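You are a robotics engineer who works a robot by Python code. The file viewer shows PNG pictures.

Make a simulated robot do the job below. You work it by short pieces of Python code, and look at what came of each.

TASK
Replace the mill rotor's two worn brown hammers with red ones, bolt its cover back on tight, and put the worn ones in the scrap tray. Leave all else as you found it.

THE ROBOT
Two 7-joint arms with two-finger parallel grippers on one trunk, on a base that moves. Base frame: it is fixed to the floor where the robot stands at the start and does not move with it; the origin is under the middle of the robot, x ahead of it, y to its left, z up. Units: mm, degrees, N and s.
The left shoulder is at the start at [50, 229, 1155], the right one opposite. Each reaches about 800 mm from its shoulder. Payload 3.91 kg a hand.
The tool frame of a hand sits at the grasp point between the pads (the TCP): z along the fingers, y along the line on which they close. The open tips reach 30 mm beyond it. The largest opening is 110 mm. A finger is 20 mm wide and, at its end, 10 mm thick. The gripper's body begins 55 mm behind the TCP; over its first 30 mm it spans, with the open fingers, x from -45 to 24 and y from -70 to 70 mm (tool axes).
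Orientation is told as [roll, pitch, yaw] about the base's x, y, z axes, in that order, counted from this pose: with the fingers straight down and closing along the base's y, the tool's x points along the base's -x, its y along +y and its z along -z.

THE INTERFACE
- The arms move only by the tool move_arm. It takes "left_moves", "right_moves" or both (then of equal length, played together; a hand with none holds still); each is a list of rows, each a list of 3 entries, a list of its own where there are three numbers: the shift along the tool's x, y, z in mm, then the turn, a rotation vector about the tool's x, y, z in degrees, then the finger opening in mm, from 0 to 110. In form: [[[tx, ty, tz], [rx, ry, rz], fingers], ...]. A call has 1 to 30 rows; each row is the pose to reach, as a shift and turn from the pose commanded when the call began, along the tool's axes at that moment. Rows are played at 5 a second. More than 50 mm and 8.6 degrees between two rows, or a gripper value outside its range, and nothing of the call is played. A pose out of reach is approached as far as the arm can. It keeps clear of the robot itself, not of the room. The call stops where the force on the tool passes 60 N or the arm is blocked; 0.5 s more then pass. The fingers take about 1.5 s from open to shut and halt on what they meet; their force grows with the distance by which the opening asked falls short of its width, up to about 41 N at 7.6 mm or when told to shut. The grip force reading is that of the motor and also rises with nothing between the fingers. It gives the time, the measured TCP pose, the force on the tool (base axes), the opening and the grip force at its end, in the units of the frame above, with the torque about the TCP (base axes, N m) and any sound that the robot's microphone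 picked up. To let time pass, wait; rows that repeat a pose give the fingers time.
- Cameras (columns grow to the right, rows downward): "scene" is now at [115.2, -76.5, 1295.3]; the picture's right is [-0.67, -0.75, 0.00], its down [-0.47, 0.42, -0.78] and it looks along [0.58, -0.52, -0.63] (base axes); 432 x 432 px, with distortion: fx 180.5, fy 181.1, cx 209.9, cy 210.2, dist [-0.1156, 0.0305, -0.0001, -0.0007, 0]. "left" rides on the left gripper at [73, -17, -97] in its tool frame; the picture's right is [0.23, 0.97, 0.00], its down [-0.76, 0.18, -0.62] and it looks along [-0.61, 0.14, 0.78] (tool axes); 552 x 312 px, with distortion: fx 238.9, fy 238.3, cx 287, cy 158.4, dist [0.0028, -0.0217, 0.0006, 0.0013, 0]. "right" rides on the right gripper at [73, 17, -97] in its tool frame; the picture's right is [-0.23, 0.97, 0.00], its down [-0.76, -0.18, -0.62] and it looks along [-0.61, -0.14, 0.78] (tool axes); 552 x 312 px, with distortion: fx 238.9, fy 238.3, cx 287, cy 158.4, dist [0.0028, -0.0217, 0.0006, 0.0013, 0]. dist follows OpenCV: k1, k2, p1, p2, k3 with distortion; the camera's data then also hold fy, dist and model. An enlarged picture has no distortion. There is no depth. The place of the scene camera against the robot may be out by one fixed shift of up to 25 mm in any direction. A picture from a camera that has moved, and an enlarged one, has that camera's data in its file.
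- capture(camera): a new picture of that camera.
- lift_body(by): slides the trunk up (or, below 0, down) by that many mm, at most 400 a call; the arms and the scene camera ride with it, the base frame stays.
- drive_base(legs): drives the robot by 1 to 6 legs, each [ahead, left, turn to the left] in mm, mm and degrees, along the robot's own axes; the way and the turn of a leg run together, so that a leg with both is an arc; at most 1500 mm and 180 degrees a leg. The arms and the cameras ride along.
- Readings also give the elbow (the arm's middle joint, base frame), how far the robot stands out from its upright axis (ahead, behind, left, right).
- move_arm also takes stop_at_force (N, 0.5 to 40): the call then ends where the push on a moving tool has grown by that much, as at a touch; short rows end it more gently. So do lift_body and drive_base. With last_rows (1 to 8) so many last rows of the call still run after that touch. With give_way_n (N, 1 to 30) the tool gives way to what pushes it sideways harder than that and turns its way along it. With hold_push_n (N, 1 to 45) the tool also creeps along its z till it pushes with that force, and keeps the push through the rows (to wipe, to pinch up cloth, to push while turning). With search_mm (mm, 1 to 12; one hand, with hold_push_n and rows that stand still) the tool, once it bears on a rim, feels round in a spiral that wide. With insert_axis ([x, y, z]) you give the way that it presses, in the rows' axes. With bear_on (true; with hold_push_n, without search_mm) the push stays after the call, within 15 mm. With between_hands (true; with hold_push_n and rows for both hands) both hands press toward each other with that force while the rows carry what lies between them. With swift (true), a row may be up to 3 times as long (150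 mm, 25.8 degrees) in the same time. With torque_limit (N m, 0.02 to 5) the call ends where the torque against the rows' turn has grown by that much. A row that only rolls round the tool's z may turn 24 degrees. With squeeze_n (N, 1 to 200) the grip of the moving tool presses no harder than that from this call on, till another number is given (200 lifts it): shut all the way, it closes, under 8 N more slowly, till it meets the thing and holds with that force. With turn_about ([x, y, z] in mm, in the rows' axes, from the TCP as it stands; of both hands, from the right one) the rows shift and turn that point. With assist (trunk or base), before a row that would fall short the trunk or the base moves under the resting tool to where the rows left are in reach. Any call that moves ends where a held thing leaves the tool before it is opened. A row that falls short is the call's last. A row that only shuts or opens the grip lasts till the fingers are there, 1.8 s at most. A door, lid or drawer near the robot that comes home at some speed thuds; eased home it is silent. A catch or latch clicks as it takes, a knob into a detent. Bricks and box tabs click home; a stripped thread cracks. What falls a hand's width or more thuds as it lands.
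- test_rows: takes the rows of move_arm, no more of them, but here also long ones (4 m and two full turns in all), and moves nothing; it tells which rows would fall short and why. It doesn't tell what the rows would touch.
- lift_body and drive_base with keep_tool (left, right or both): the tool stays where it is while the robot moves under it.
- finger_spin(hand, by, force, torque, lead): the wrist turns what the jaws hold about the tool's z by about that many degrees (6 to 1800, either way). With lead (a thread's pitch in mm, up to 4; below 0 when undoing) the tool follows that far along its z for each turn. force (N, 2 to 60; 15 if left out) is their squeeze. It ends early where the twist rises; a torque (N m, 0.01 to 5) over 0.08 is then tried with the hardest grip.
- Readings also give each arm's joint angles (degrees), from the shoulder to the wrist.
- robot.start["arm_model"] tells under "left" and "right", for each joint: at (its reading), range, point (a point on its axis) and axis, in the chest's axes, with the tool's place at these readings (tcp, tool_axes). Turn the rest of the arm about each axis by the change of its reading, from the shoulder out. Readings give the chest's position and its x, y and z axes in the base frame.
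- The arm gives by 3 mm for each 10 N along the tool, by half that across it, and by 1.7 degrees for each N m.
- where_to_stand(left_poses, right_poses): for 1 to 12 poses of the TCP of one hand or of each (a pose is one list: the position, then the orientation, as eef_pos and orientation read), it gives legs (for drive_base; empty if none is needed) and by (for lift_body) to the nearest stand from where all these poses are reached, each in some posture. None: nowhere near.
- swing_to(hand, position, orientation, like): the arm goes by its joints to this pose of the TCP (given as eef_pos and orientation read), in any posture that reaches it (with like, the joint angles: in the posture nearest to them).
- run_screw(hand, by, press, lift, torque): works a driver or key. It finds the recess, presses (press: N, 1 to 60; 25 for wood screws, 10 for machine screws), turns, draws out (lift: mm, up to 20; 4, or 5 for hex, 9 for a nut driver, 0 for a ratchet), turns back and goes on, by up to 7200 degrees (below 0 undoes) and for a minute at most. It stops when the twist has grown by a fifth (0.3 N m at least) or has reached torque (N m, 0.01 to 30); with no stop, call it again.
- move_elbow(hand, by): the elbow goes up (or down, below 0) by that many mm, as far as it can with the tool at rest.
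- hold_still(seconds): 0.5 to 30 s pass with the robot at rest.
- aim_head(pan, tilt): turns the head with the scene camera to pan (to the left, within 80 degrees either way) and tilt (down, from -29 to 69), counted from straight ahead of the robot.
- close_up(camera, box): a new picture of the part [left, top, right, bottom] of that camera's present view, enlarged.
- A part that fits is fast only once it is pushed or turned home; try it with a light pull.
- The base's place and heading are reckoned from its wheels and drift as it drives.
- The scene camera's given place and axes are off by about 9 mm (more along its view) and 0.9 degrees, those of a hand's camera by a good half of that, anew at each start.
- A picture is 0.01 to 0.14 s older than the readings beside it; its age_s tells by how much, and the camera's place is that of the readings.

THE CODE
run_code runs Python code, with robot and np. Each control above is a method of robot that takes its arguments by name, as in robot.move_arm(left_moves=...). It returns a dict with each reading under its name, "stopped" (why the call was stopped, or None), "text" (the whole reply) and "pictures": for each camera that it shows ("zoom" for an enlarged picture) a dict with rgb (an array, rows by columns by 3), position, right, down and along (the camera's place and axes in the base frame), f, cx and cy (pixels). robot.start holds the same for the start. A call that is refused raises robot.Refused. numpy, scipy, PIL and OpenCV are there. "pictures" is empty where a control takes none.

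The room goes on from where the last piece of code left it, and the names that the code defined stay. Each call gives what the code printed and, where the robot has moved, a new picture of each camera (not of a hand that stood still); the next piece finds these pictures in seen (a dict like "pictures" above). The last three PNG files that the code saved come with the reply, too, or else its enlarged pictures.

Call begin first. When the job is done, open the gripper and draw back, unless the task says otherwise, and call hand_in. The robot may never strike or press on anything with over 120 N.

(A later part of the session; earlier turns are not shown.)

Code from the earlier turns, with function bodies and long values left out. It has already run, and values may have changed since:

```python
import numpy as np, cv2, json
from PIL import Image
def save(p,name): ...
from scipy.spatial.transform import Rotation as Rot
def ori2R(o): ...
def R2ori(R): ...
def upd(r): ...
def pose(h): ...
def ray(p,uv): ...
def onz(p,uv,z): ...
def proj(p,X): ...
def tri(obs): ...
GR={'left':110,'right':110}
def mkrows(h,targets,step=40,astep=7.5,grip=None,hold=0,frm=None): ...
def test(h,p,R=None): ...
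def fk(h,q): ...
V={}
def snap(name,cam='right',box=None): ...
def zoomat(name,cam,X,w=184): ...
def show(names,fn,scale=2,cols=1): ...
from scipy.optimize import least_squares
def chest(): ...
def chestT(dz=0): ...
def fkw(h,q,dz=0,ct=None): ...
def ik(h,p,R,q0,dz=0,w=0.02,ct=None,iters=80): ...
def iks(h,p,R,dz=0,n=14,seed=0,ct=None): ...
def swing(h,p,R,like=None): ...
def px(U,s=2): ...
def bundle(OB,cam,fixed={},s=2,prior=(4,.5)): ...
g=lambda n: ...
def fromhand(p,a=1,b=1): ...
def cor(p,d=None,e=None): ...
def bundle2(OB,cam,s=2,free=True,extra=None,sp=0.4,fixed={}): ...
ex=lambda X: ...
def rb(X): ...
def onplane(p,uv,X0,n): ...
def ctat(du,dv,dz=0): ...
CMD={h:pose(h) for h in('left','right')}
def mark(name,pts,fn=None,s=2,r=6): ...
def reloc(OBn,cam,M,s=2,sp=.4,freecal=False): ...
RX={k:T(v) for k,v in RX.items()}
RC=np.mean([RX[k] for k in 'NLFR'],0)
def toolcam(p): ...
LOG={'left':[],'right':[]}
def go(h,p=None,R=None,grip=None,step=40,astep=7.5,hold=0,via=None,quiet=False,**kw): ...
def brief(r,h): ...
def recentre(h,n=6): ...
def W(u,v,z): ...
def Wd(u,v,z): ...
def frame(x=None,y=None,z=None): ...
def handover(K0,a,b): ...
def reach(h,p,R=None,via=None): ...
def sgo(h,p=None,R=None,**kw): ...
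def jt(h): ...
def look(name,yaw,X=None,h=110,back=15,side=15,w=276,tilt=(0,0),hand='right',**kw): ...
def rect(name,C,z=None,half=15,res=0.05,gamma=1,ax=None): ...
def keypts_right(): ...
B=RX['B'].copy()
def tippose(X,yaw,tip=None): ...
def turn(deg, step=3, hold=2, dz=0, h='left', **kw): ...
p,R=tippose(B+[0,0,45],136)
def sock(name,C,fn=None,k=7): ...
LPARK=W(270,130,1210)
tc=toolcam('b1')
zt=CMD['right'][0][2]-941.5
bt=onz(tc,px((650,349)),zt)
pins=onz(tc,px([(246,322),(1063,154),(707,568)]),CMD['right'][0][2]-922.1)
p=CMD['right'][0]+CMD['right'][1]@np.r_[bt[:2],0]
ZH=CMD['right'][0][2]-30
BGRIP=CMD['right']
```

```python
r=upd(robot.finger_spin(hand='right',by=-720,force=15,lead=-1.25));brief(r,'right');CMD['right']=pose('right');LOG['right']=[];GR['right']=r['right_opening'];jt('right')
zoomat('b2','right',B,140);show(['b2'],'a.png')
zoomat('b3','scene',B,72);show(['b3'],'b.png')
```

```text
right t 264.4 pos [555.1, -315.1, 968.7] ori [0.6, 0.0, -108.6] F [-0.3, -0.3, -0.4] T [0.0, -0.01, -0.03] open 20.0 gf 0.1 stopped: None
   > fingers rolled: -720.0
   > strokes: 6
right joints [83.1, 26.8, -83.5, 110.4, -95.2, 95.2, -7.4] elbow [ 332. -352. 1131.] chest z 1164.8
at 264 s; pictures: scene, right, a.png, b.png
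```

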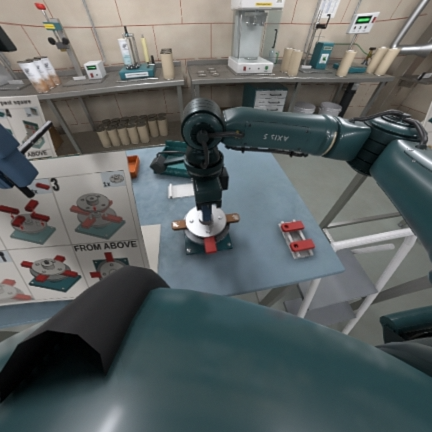

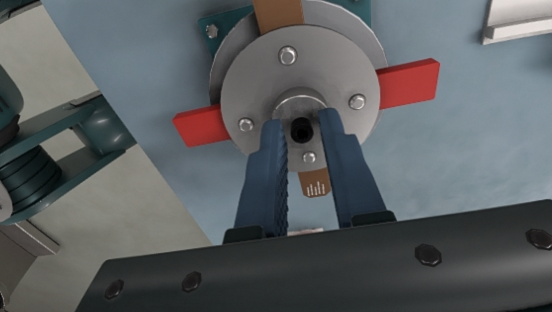

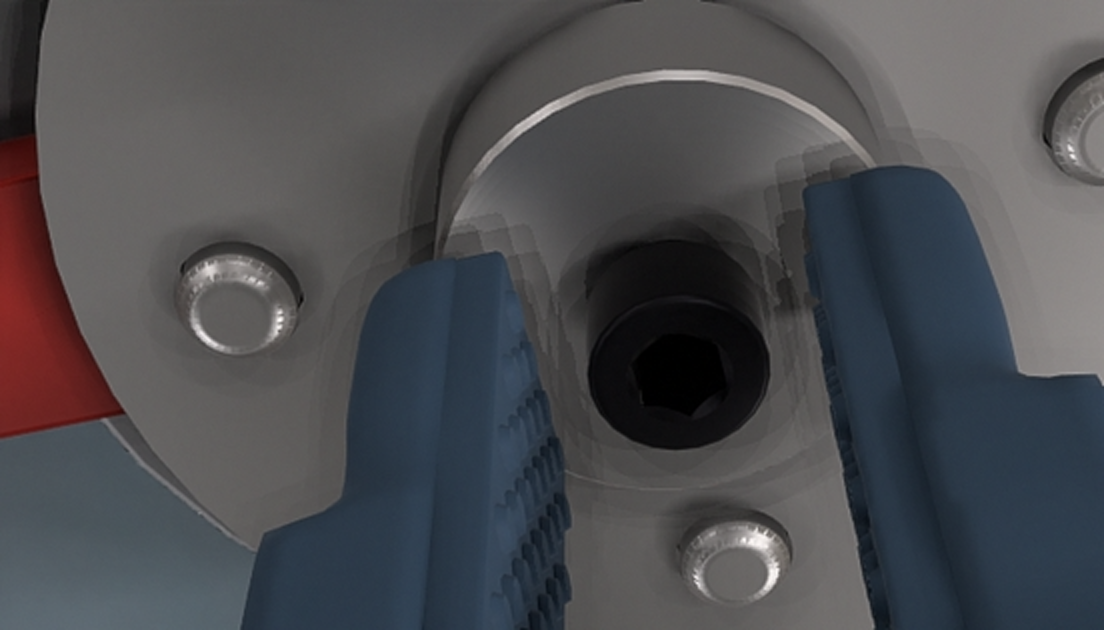

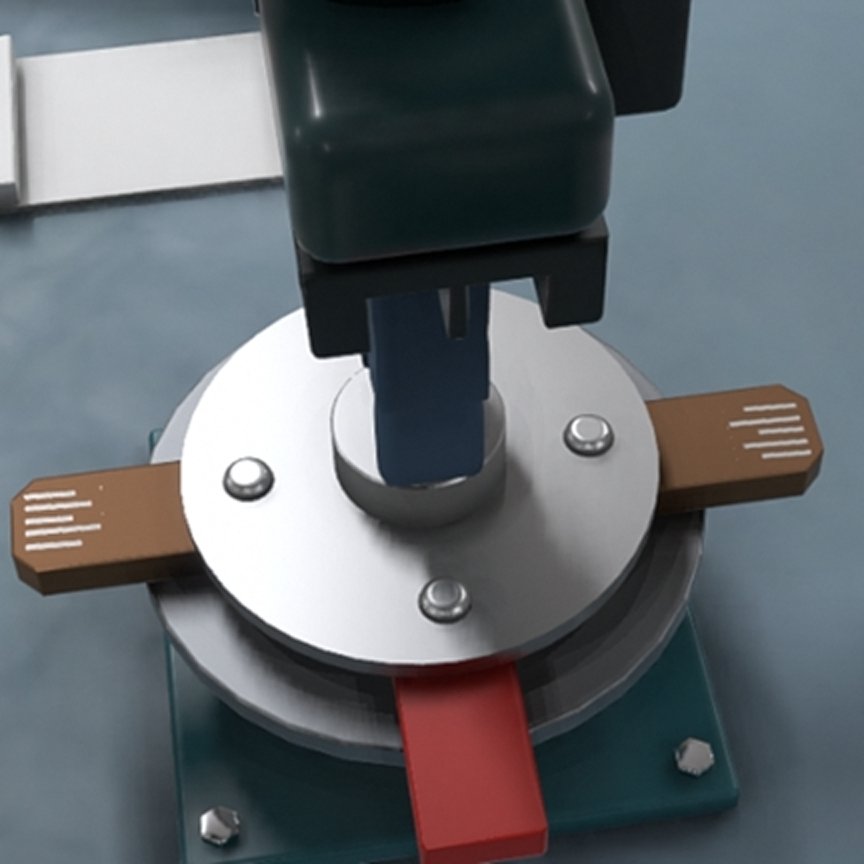

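```python
r=upd(robot.finger_spin(hand='right',by=-1440,force=15,lead=-1.25));brief(r,'right');CMD['right']=pose('right');LOG['right']=[];jt('right')
GR['right']=r['right_opening'] if r['right_grip_force']<3 else 0
zoomat('b2','right',B,140);show(['b2'],'a.png')
zoomat('b3','scene',B,72);show(['b3'],'b.png')
```

```text
right t 307.9 pos [554.7, -315.7, 976.6] ori [-0.4, -0.1, 31.4] F [0.3, -0.3, 0.6] T [0.0, 0.0, 0.02] open 11.9 gf 15.3 stopped: it has come off its thread and is still held
   > fingers rolled: -680.0
   > strokes: 5
   > stopped: it has come off its thread and is still held
right joints [84.0, 26.6, -83.2, 110.2, -94.1, 95.8, -147.4] elbow [ 330. -349. 1138.] chest z 1164.8
at 308 s; pictures: scene, right, a.png, b.png
```

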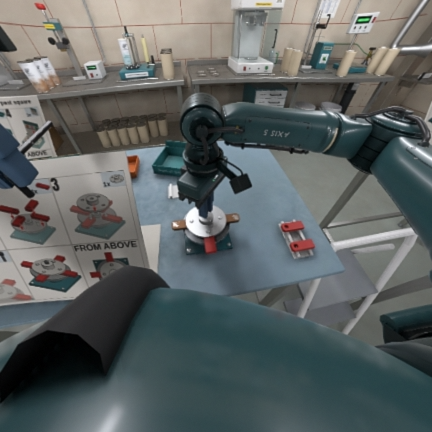

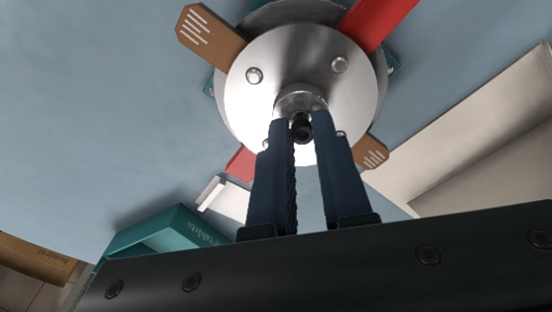

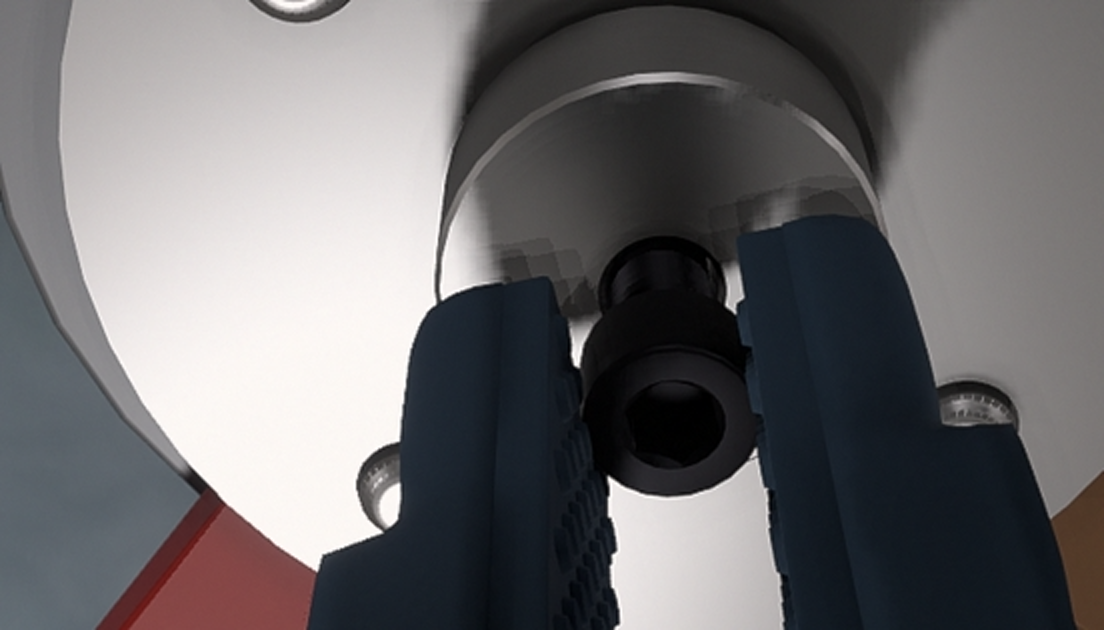

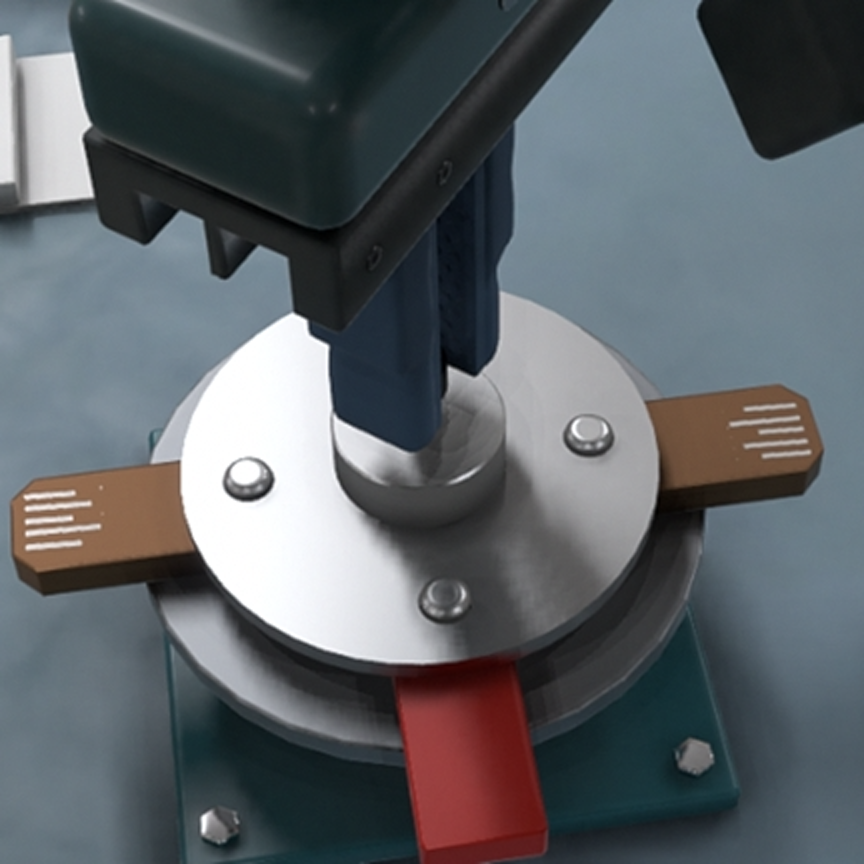

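```python
r=sgo('right',CMD['right'][0]-[0,0,5],None,step=0.8,stop_at_force=2)
r=go('right',grip=24,hold=2)
zoomat('b2','right',B,140)
r=sgo('right',np.r_[BGRIP[0][:2],990],None,step=10,hold=1)
r=sgo('right',np.r_[BGRIP[0][:2],990],ori2R([0,0,-64.5]),grip=56,hold=2);jt('right')
zoomat('b3','right',RC,276);zoomat('b4','scene',B,72)
show(['b2'],'a.png');show(['b3'],'b.png');show(['b4'],'c.png')
```

```text
right t 310.1 pos [555.6, -314.3, 969.6] ori [-0.4, -0.1, 31.4] F [0.2, -0.4, 0.2] T [0.01, 0.04, 0.03] open 11.9 gf 14.8 stopped: touch
right t 311.1 pos [555.6, -314.3, 969.5] ori [-0.4, -0.1, 31.4] F [-0.2, 0.3, -0.3] T [0.02, 0.0, -0.03] open 23.9 gf 0.1 stopped: None
right t 311.9 pos [555.6, -315.2, 990.7] ori [-0.4, -0.1, 31.4] F [0.8, -1.1, -0.5] T [0.01, 0.03, 0.02] open 23.9 gf 0.1 stopped: None
right t 315.1 pos [555.7, -315.4, 991.2] ori [0.3, -0.2, -64.4] F [0.0, -0.1, -0.7] T [-0.04, -0.02, 0.02] open 55.8 gf 0.0 stopped: None
right joints [83.8, 26.3, -80.2, 110.0, -93.0, 98.4, -51.5] elbow [ 336. -351. 1134.] chest z 1164.8
at 315 s; pictures: scene, right, a.png, b.png, c.png
```

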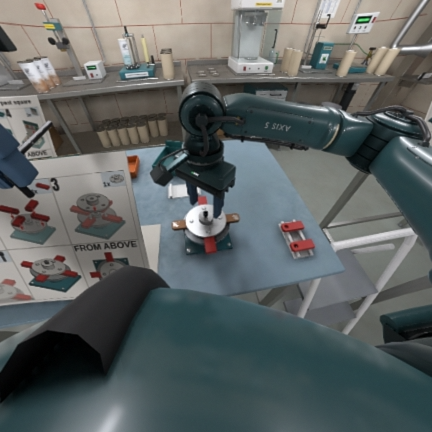

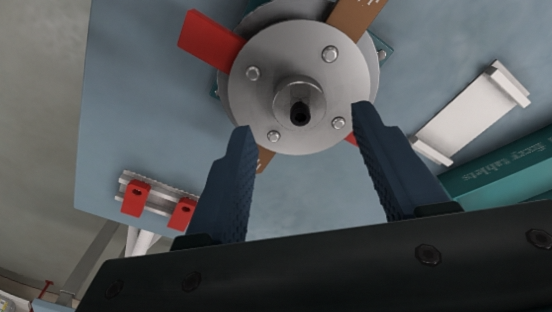

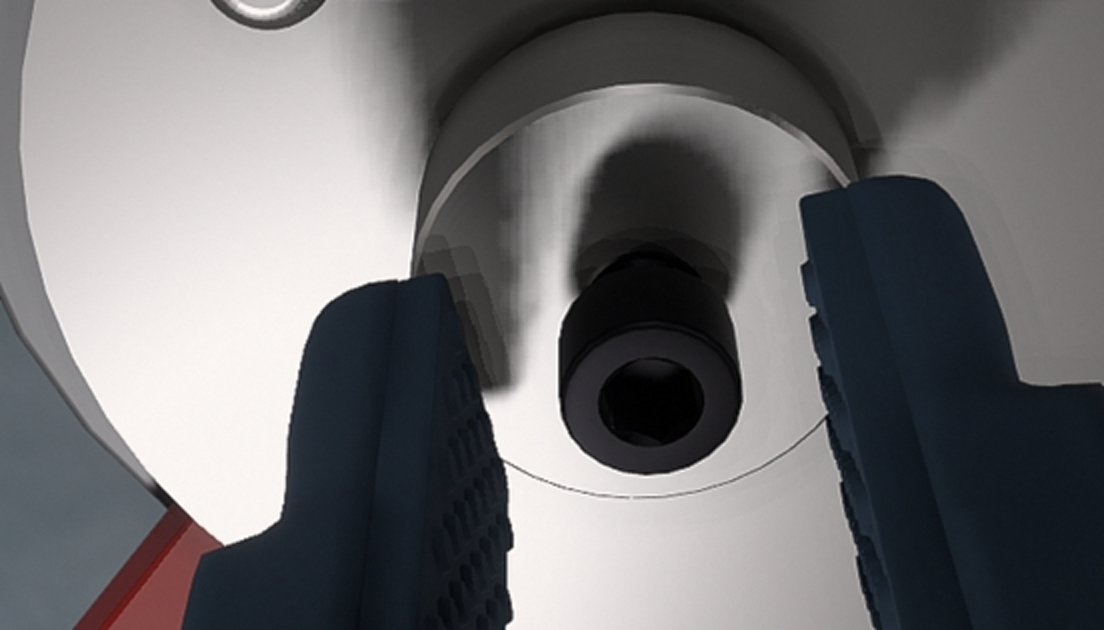

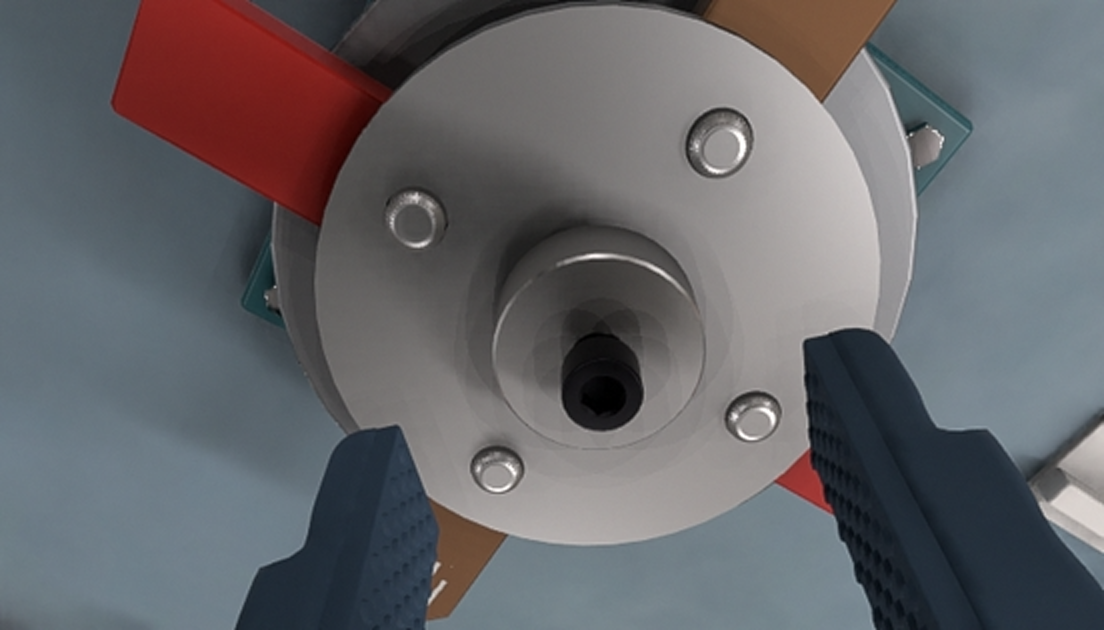

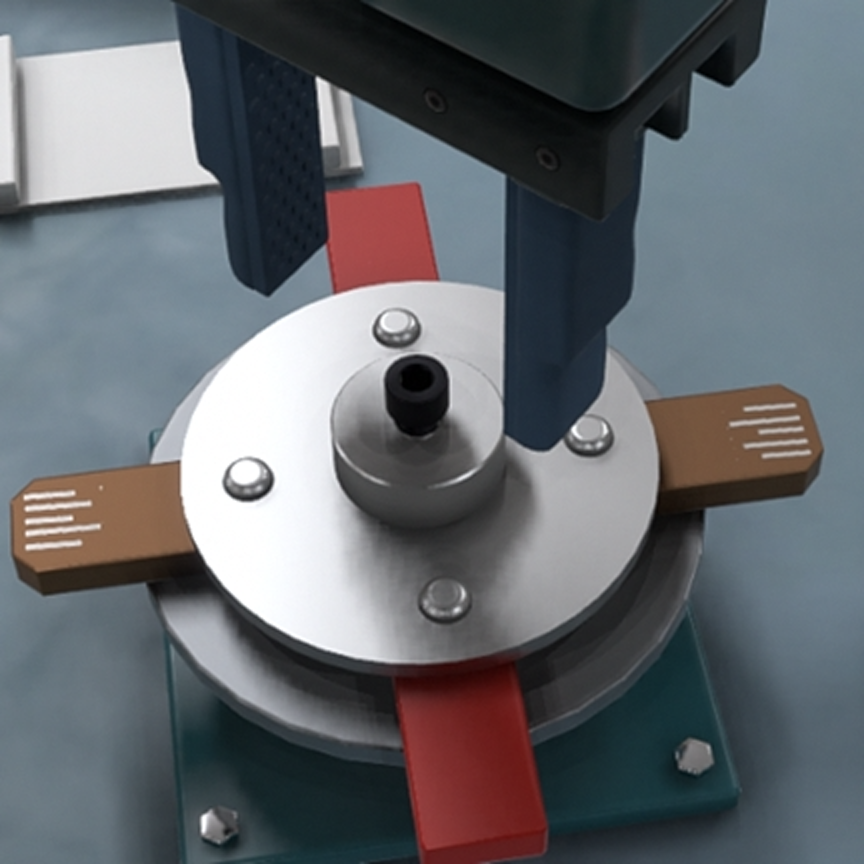

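```python
def pnp_pins(name,obs,s=2):
    # rotor centre in the tool frame from pin tops; hand assumed level within its reading
    tc=toolcam(name);hp,hR=V[name]['hand']
    def res(x):
        Rz=Rot.from_euler('z',x[3],degrees=True).as_matrix()
        return np.ravel([proj(tc,x[:3]+hR.T@Rz@(RX[k]-RC))-px(U,s) for k,U in obs.items()])
    sol=least_squares(res,np.r_[hR.T@(RC-hp),0]);print('pnp',sol.x,'rms',np.sqrt(np.mean(sol.fun**2)),'-> world',hp+hR@sol.x[:3])
    return sol.x
x=pnp_pins('b3',dict(N=(416,223),L=(721,149),F=(755,422),R=(497,474)))
RCV=ori2R([0,0,-64.5])
pc=CMD['right'][0]+CMD['right'][1]@x[:3];print(pc)
pc=np.r_[(pc[:2]+BGRIP[0][:2])/2,952.5]
r=sgo('right',pc+[0,0,14],RCV,grip=48,step=8)
r=sgo('right',pc,RCV,step=2,stop_at_force=3,hold=1)
r=go('right',grip=0,hold=2,squeeze_n=200)
CG=CMD['right'];CGm=pose('right')
snap('cv0','right',[180,20,420,190]);show(['cv0'],'a.png')
r=sgo('right',CMD['right'][0]+[0,0,4],None,step=1,stop_at_force=12,hold=2)
snap('cv1','right',[180,20,420,190]);show(['cv1'],'b.png')
zoomat('b4','scene',B,72);show(['b4'],'c.png')
```

```text
pnp [-0.11 -0.28 68.3   0.  ] rms 0.2040551400646377 -> world [ 555.92 -315.68  922.9 ]
[ 554.98 -315.91  921.7 ]
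right t 316.5 pos [556.3, -314.9, 968.3] ori [0.2, -0.2, -64.4] F [-0.1, -0.2, 0.7] T [-0.03, 0.05, 0.01] open 50.5 gf 0.1 stopped: None
right t 318.2 pos [556.4, -315.8, 954.4] ori [0.2, -0.2, -64.3] F [-0.1, -0.3, -0.2] T [0.03, -0.02, -0.04] open 48.1 gf 0.2 stopped: None
right t 319.4 pos [556.4, -315.7, 954.3] ori [0.2, -0.2, -64.3] F [0.5, 0.1, 0.2] T [-0.03, -0.02, 0.02] open 35.5 gf 40.7 stopped: None
right t 320.8 pos [556.0, -316.1, 956.2] ori [0.2, -0.2, -64.3] F [-0.3, 1.0, -3.9] T [-0.01, 0.04, -0.02] open 35.5 gf 40.5 stopped: None
at 321 s; pictures: scene, right, a.png, b.png, c.png
```

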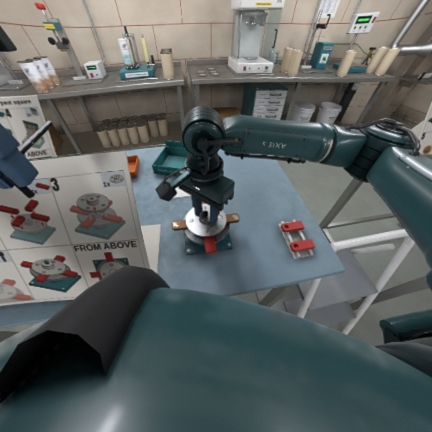

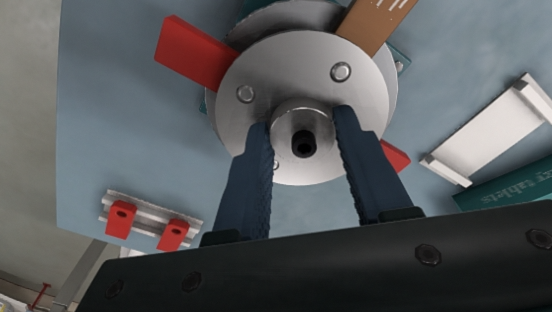

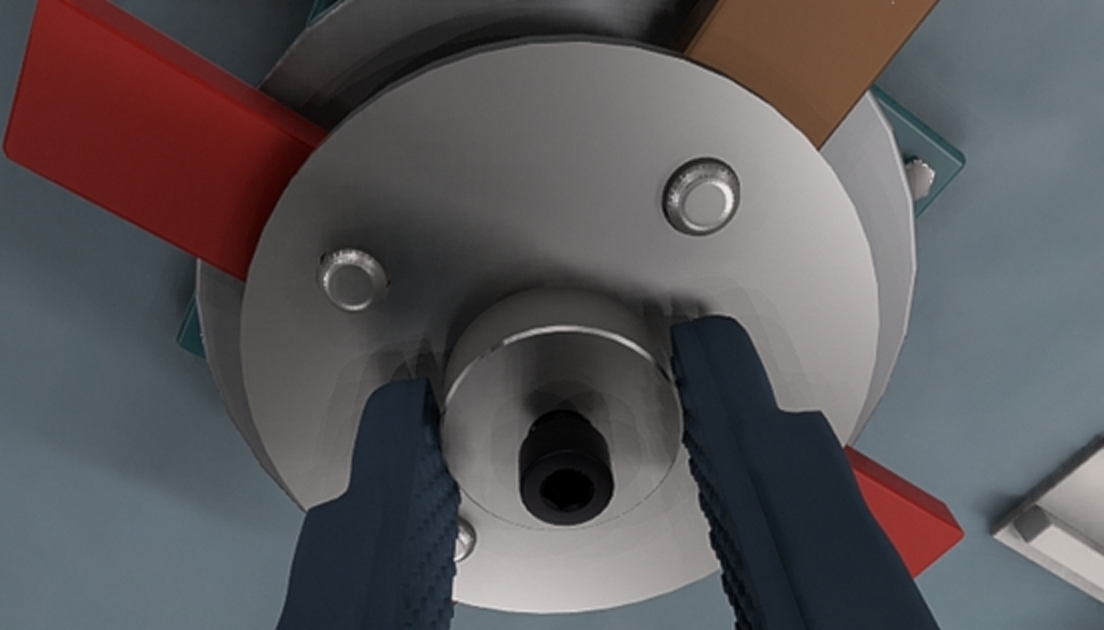

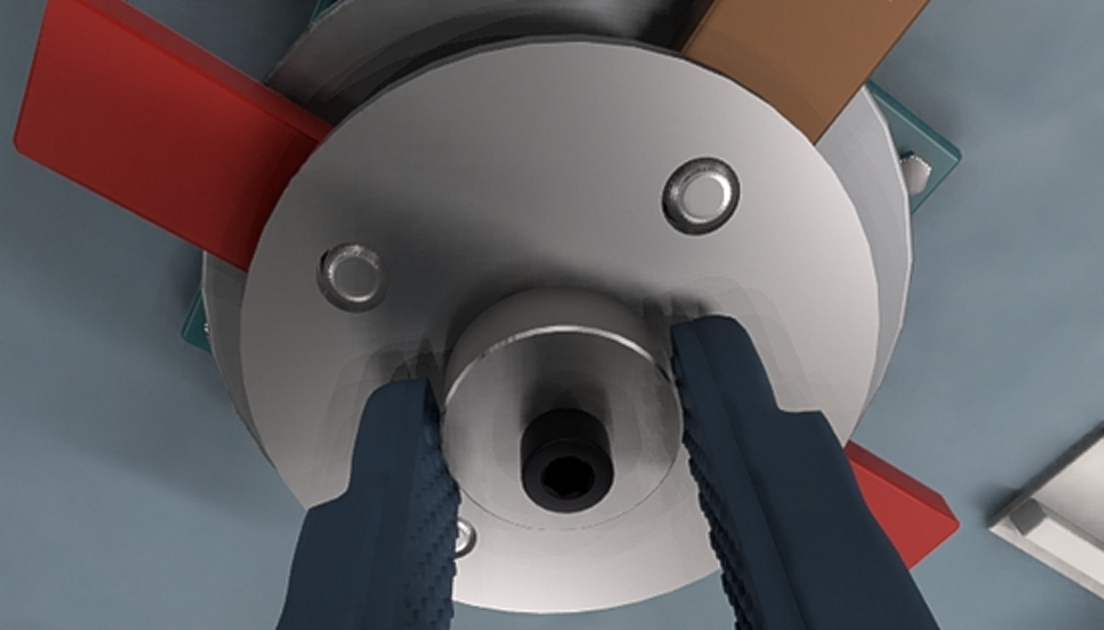

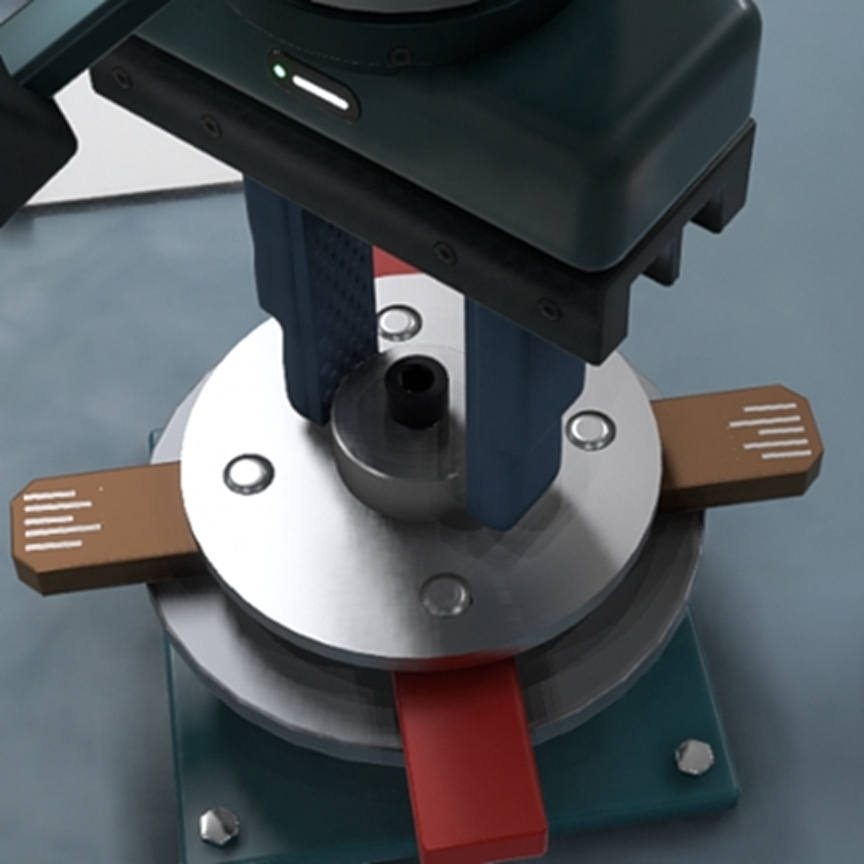

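```python
r=sgo('right',CG[0]+[0,0,16],None,step=1.5,stop_at_force=8,hold=2)
assert not r['stopped']
snap('cv2','right',[180,20,420,190]);zoomat('cv2s','scene',B,72)
r=sgo('right',CG[0]+[0,0,50],None,step=8,hold=2)
zoomat('b4','scene',B,72);show(['b4'],'a.png')
CP=W(500,-240,0)
r=sgo('right',np.r_[CP[:2],1002],None,step=20,hold=1)
r=sgo('right',np.r_[CP[:2],915],None,step=15,hold=2)
r=sgo('right',np.r_[CP[:2],890],None,step=1.2,stop_at_force=4.5)
zoomat('b5','scene',np.r_[CP[:2],870],72);show(['b5'],'b.png')
```

```text
right t 322.4 pos [555.5, -314.7, 956.9] ori [0.3, -0.3, -64.4] F [1.5, -1.1, -3.3] T [-0.05, -0.05, 0.0] open 35.5 gf 41.0 stopped: touch
Traceback (most recent call last):
  File "code52", line 3, in <module>
    assert not r['stopped']
           ^^^^^^^^^^^^^^^^
AssertionError
at 322 s; pictures: scene
```

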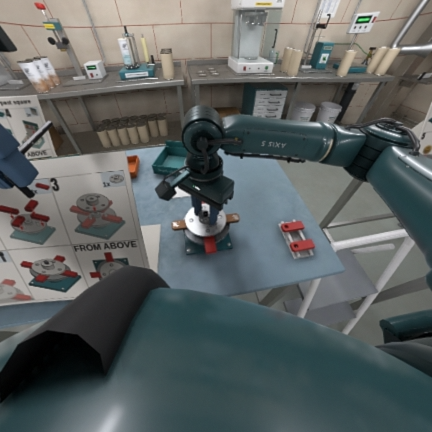

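```python
r=upd(robot.hold_still(seconds=0.6));brief(r,'right')
snap('cv1b','right',[230,60,370,170]);show(['cv1b'],'a.png')
zoomat('b4','scene',B,72);show(['b4'],'b.png')
zoomat('b5','left',B,92);show(['b5'],'c.png')
```

```text
right t 322.9 pos [555.5, -314.7, 956.9] ori [0.3, -0.3, -64.4] F [2.4, -1.0, -3.0] T [-0.13, -0.03, -0.02] open 35.5 gf 41.4 stopped: None
at 323 s; pictures: scene, a.png, b.png, c.png
```

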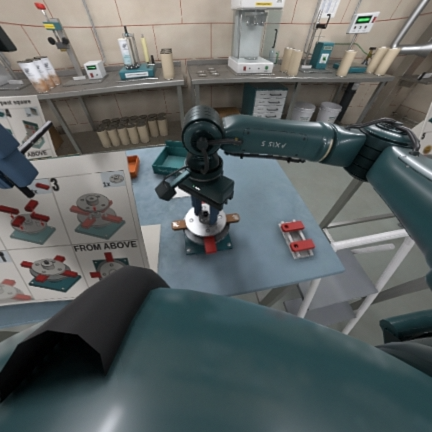

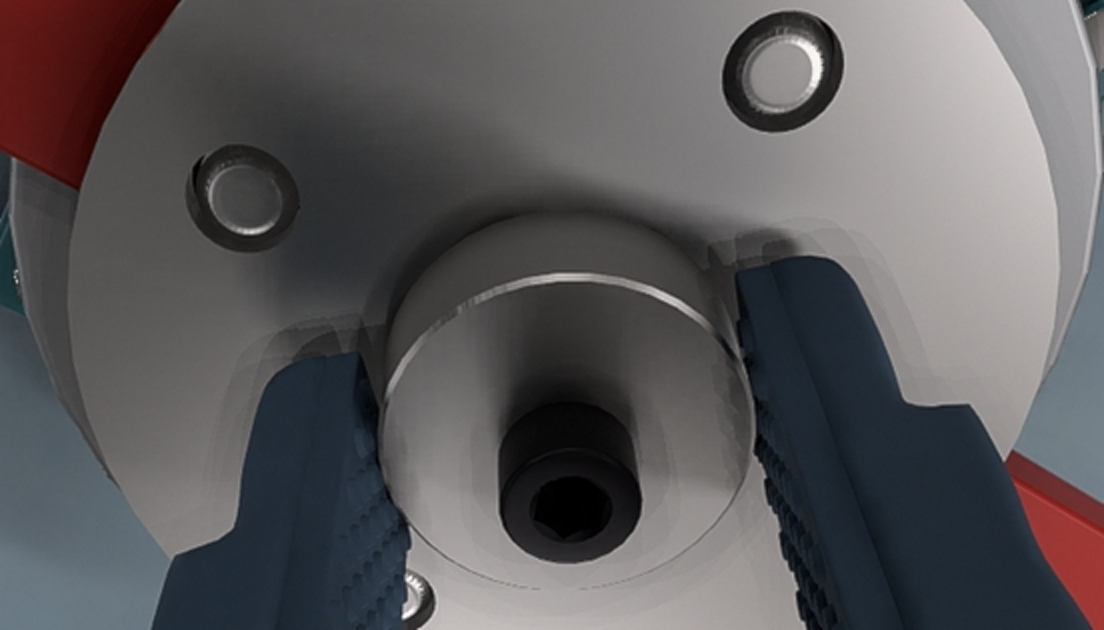

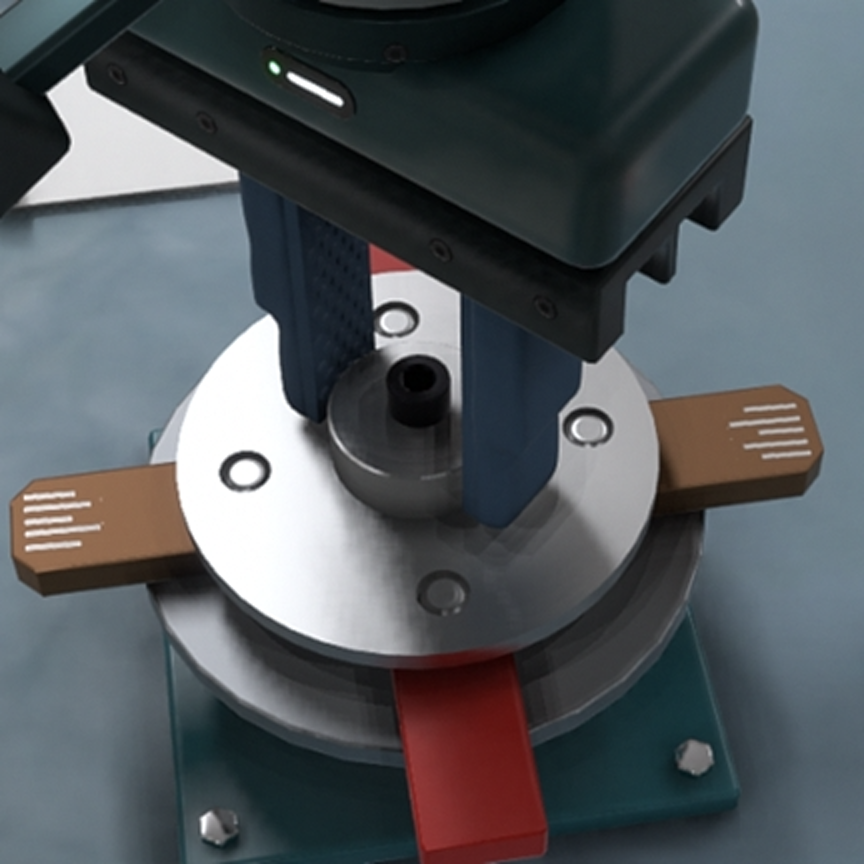

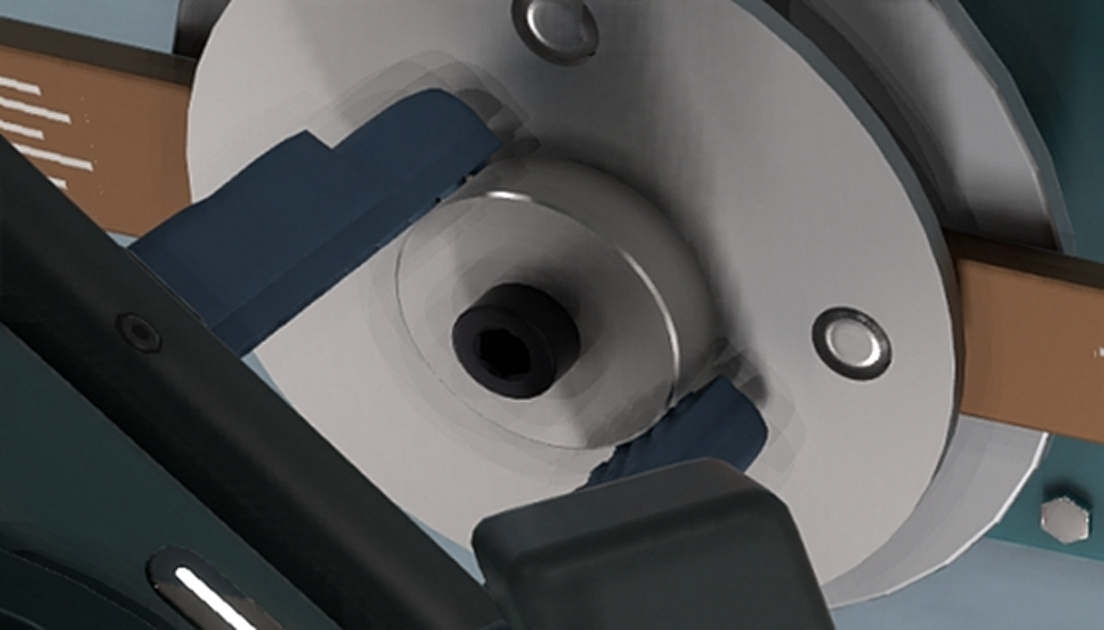

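```python
a,e=tri([(cor('cv1b'),px((571,508))),(cor('b5'),px((503,352)))]);print('bolt top',a,e)
b,e=tri([(cor('cv1b'),px((569,426))),(cor('b5'),px((538,318)))]);print('hub top',b,e,a-b)
def fitcirc(name,pts,z,s=2,tool=False):
    P=onz(toolcam(name) if tool else cor(name),px(pts,s),z)[:,:2];A=np.c_[2*P,np.ones(len(P))];x=np.linalg.lstsq(A,(P**2).sum(1),rcond=None)[0]
    r=np.sqrt(x[2]+x[0]**2+x[1]**2);return x[:2],r,np.abs(np.linalg.norm(P-x[:2],axis=1)-r).max()
for z in (936,938,940): print(z,fitcirc('cv1b',[(568,274),(384,430),(755,430),(570,590),(440,318),(700,325)],z),fitcirc('b5',[(500,194),(398,270),(678,360),(590,448),(630,258),(450,385)],z))
```

```text
bolt top [ 559.98 -327.15  931.87] [0.8, 0.8]
hub top [ 558.54 -323.21  924.4 ] [2.01, 2.01] [ 1.44 -3.94  7.47]
936 (array([ 556.25, -316.12]), np.float64(18.41755869396169), np.float64(0.4651285711046107)) (array([ 555.64, -318.58]), np.float64(18.047444757259598), np.float64(0.20799835576309889))
938 (array([ 555.81, -314.86]), np.float64(18.09126846121695), np.float64(0.45688823306169013)) (array([ 554.94, -317.35]), np.float64(17.950000495915873), np.float64(0.20687530225770345))
940 (array([ 555.38, -313.6 ]), np.float64(17.76497822844968), np.float64(0.4486478949960997)) (array([ 554.23, -316.11]), np.float64(17.85255623456716), np.float64(0.20575224875297593))
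at 323 s; pictures: none, as the robot has not moved
```

```python
c=cor('cv1b');v=ray(c,px((571,508)))[0];hc=np.array([555.8,-314.8]);t=((hc-c['position'][:2])@v[:2])/(v[:2]@v[:2]);print('bolt top',c['position']+t*v)
CMD['right']=(np.r_[CG[0][:2],CMD['right'][0][2]],CG[1])
r=sgo('right',CMD['right'][0]-[0,0,7],None,step=0.8,stop_at_force=6)
r=go('right',grip=48,hold=2)
r=sgo('right',np.r_[BGRIP[0][:2],985],None,step=8,hold=1)
r=sgo('right',np.r_[BGRIP[0][:2],985],ori2R([0,0,-109]),grip=24,hold=3)
zoomat('b1','right',B,276);show(['b1'],'a.png')
```

```text
bolt top [ 555.71 -314.83  948.3 ]
right t 325.1 pos [557.2, -314.0, 954.4] ori [0.2, -0.3, -64.3] F [-1.1, -0.2, 4.6] T [0.0, 0.09, -0.05] open 35.5 gf 40.9 stopped: None
right t 326.5 pos [557.2, -313.9, 954.4] ori [0.2, -0.3, -64.3] F [0.2, 0.1, 0.1] T [0.03, -0.03, -0.01] open 47.5 gf 0.1 stopped: None
right t 327.9 pos [555.6, -314.1, 986.6] ori [0.3, -0.3, -64.3] F [-0.4, 0.2, 0.2] T [0.0, 0.01, -0.01] open 47.5 gf 0.0 stopped: None
right t 329.8 pos [555.8, -314.2, 987.0] ori [0.1, -0.2, -109.0] F [-0.1, 0.1, -0.3] T [0.03, 0.0, -0.01] open 23.6 gf 0.1 stopped: None
at 330 s; pictures: scene, right, a.png
```

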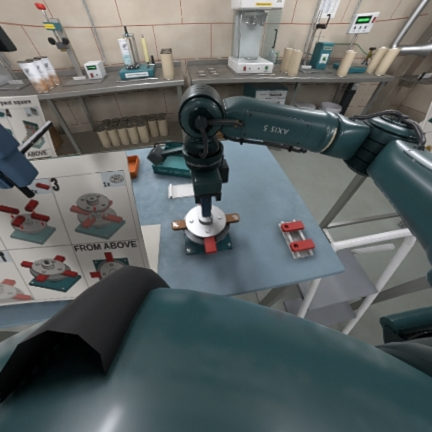

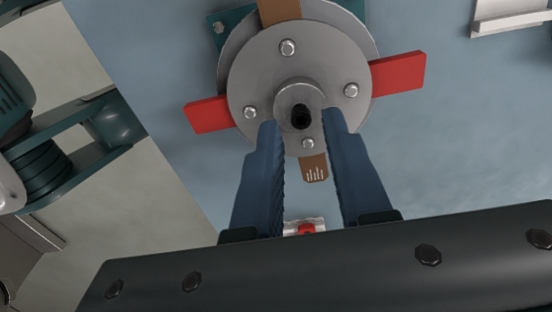

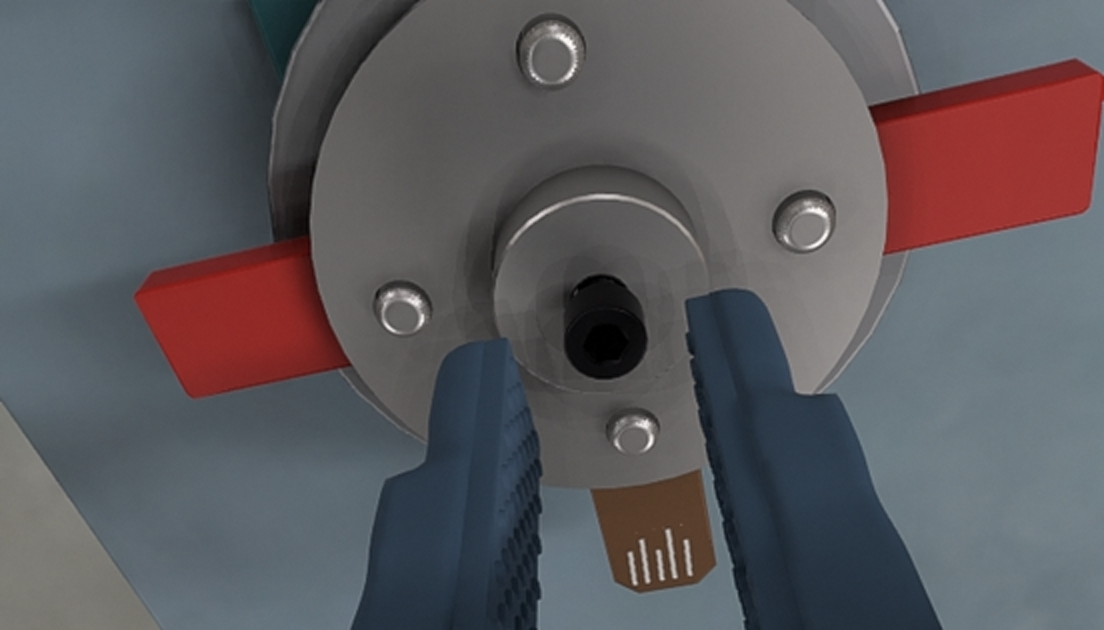

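```python
def headgap(name,hub,bolt):
    z=934;c0,r,e=fitcirc(name,hub,z);c=cor(name);v=ray(c,px(bolt))[0];t=((c0-c['position'][:2])@v[:2])/(v[:2]@v[:2]);return r,(c['position']+t*v)[2]-z
print('seated',headgap('c3',[(640,306),(560,372),(714,375),(636,443)],(642,395)),headgap('d3',[(597,267),(517,340),(677,340),(597,419)],(597,361)))
print('now',headgap('b1',[(600,195),(494,292),(709,292),(600,392)],(605,341)))
x=pnp_pins('b1',dict(N=(403,313),L=(551,59),F=(806,227),R=(633,437)))
pc=CMD['right'][0]+CMD['right'][1]@x[:3];print(pc)
r=sgo('right',np.r_[pc[:2],967],None,step=3,stop_at_force=3,hold=1)
r=go('right',grip=0,hold=2,squeeze_n=15)
r=sgo('right',CMD['right'][0]+[0,0,6],None,step=0.7,stop_at_force=4,hold=1)
zoomat('b2','right',B,140);show(['b2'],'a.png')
```

```text
seated (np.float64(18.199757293389784), np.float64(8.26215703871037)) (np.float64(17.93802967559574), np.float64(7.158833689225162))
now (np.float64(17.96367078735873), np.float64(13.722126336787142))
pnp [-0.09 -0.22 65.11  0.11] rms 0.21593328839489132 -> world [ 555.59 -314.47  921.9 ]
[ 554.94 -315.71  919.89]
right t 331.6 pos [555.3, -314.2, 969.0] ori [0.1, -0.2, -108.9] F [0.1, 0.5, -0.3] T [-0.01, 0.02, 0.01] open 23.6 gf 0.1 stopped: None
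right t 333.4 pos [555.3, -314.3, 968.9] ori [0.1, -0.2, -108.9] F [-0.2, 0.6, 0.2] T [-0.02, 0.01, 0.0] open 12.5 gf 14.0 stopped: None
right t 335.6 pos [555.1, -314.3, 976.0] ori [0.1, -0.2, -108.9] F [0.6, -0.2, 0.7] T [0.04, 0.0, 0.0] open 12.5 gf 13.2 stopped: None
at 336 s; pictures: scene, right, a.png
```

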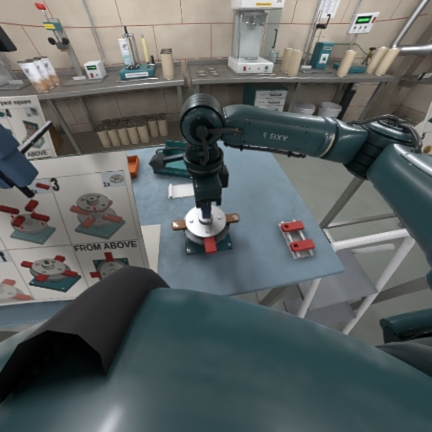

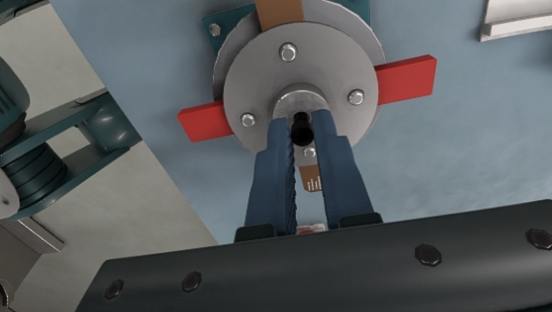

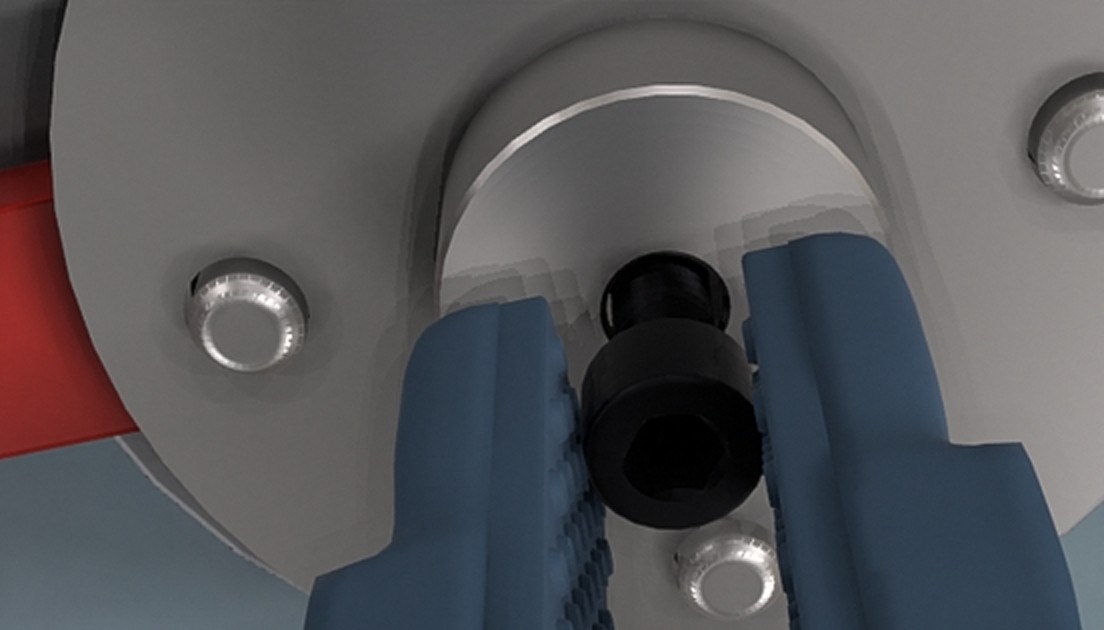

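```python
r=sgo('right',CMD['right'][0]-[0,0,5.3],None,step=1,stop_at_force=2,hold=1)
r=go('right',grip=24,hold=2)
r=sgo('right',np.r_[pc[:2],985],None,step=8)
r=sgo('right',np.r_[pc[:2],985],RCV,grip=48,hold=2)
r=sgo('right',np.r_[pc[:2],951],None,step=3,stop_at_force=3,hold=1)
r=go('right',grip=0,hold=2,squeeze_n=200)
CG=CMD['right'];CGm=pose('right')
snap('cv0','right',[180,20,420,190])
r=sgo('right',CG[0]+[0,0,14],None,step=0.8,stop_at_force=18,give_way_n=2,hold=2)
snap('cv1','right',[180,20,420,190]);show(['cv1'],'a.png')
zoomat('b4','scene',B,72);show(['b4'],'b.png')
```

```text
right t 337.2 pos [555.5, -315.0, 970.0] ori [0.1, -0.1, -108.9] F [0.1, 0.0, -0.7] T [-0.03, -0.02, 0.0] open 12.4 gf 14.2 stopped: None
right t 338.2 pos [555.5, -315.1, 969.9] ori [0.1, -0.1, -108.9] F [0.7, 0.6, 0.0] T [0.02, -0.01, 0.04] open 24.3 gf 0.0 stopped: None
right t 339.2 pos [554.5, -314.3, 986.3] ori [0.1, -0.1, -108.9] F [0.1, -0.3, -0.1] T [-0.04, -0.02, 0.0] open 24.3 gf 0.0 stopped: None
right t 340.8 pos [555.3, -314.3, 986.9] ori [0.2, -0.1, -64.6] F [0.6, 0.4, -0.2] T [-0.01, -0.01, -0.02] open 48.3 gf 0.2 stopped: None
right t 343.6 pos [554.8, -314.6, 953.8] ori [0.2, -0.2, -64.6] F [-0.6, -0.1, 0.5] T [0.01, 0.03, -0.04] open 48.3 gf 0.0 stopped: None
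right t 344.8 pos [554.9, -314.6, 953.7] ori [0.1, -0.1, -64.2] F [0.5, -0.8, -0.2] T [0.02, 0.04, -0.01] open 35.5 gf 41.1 stopped: None
right t 349.1 pos [556.8, -315.9, 965.0] ori [0.1, -0.1, -64.2] F [0.4, 0.1, -4.8] T [0.02, -0.01, -0.02] open 35.5 gf 40.4 stopped: None
at 349 s; pictures: scene, right, a.png, b.png
```

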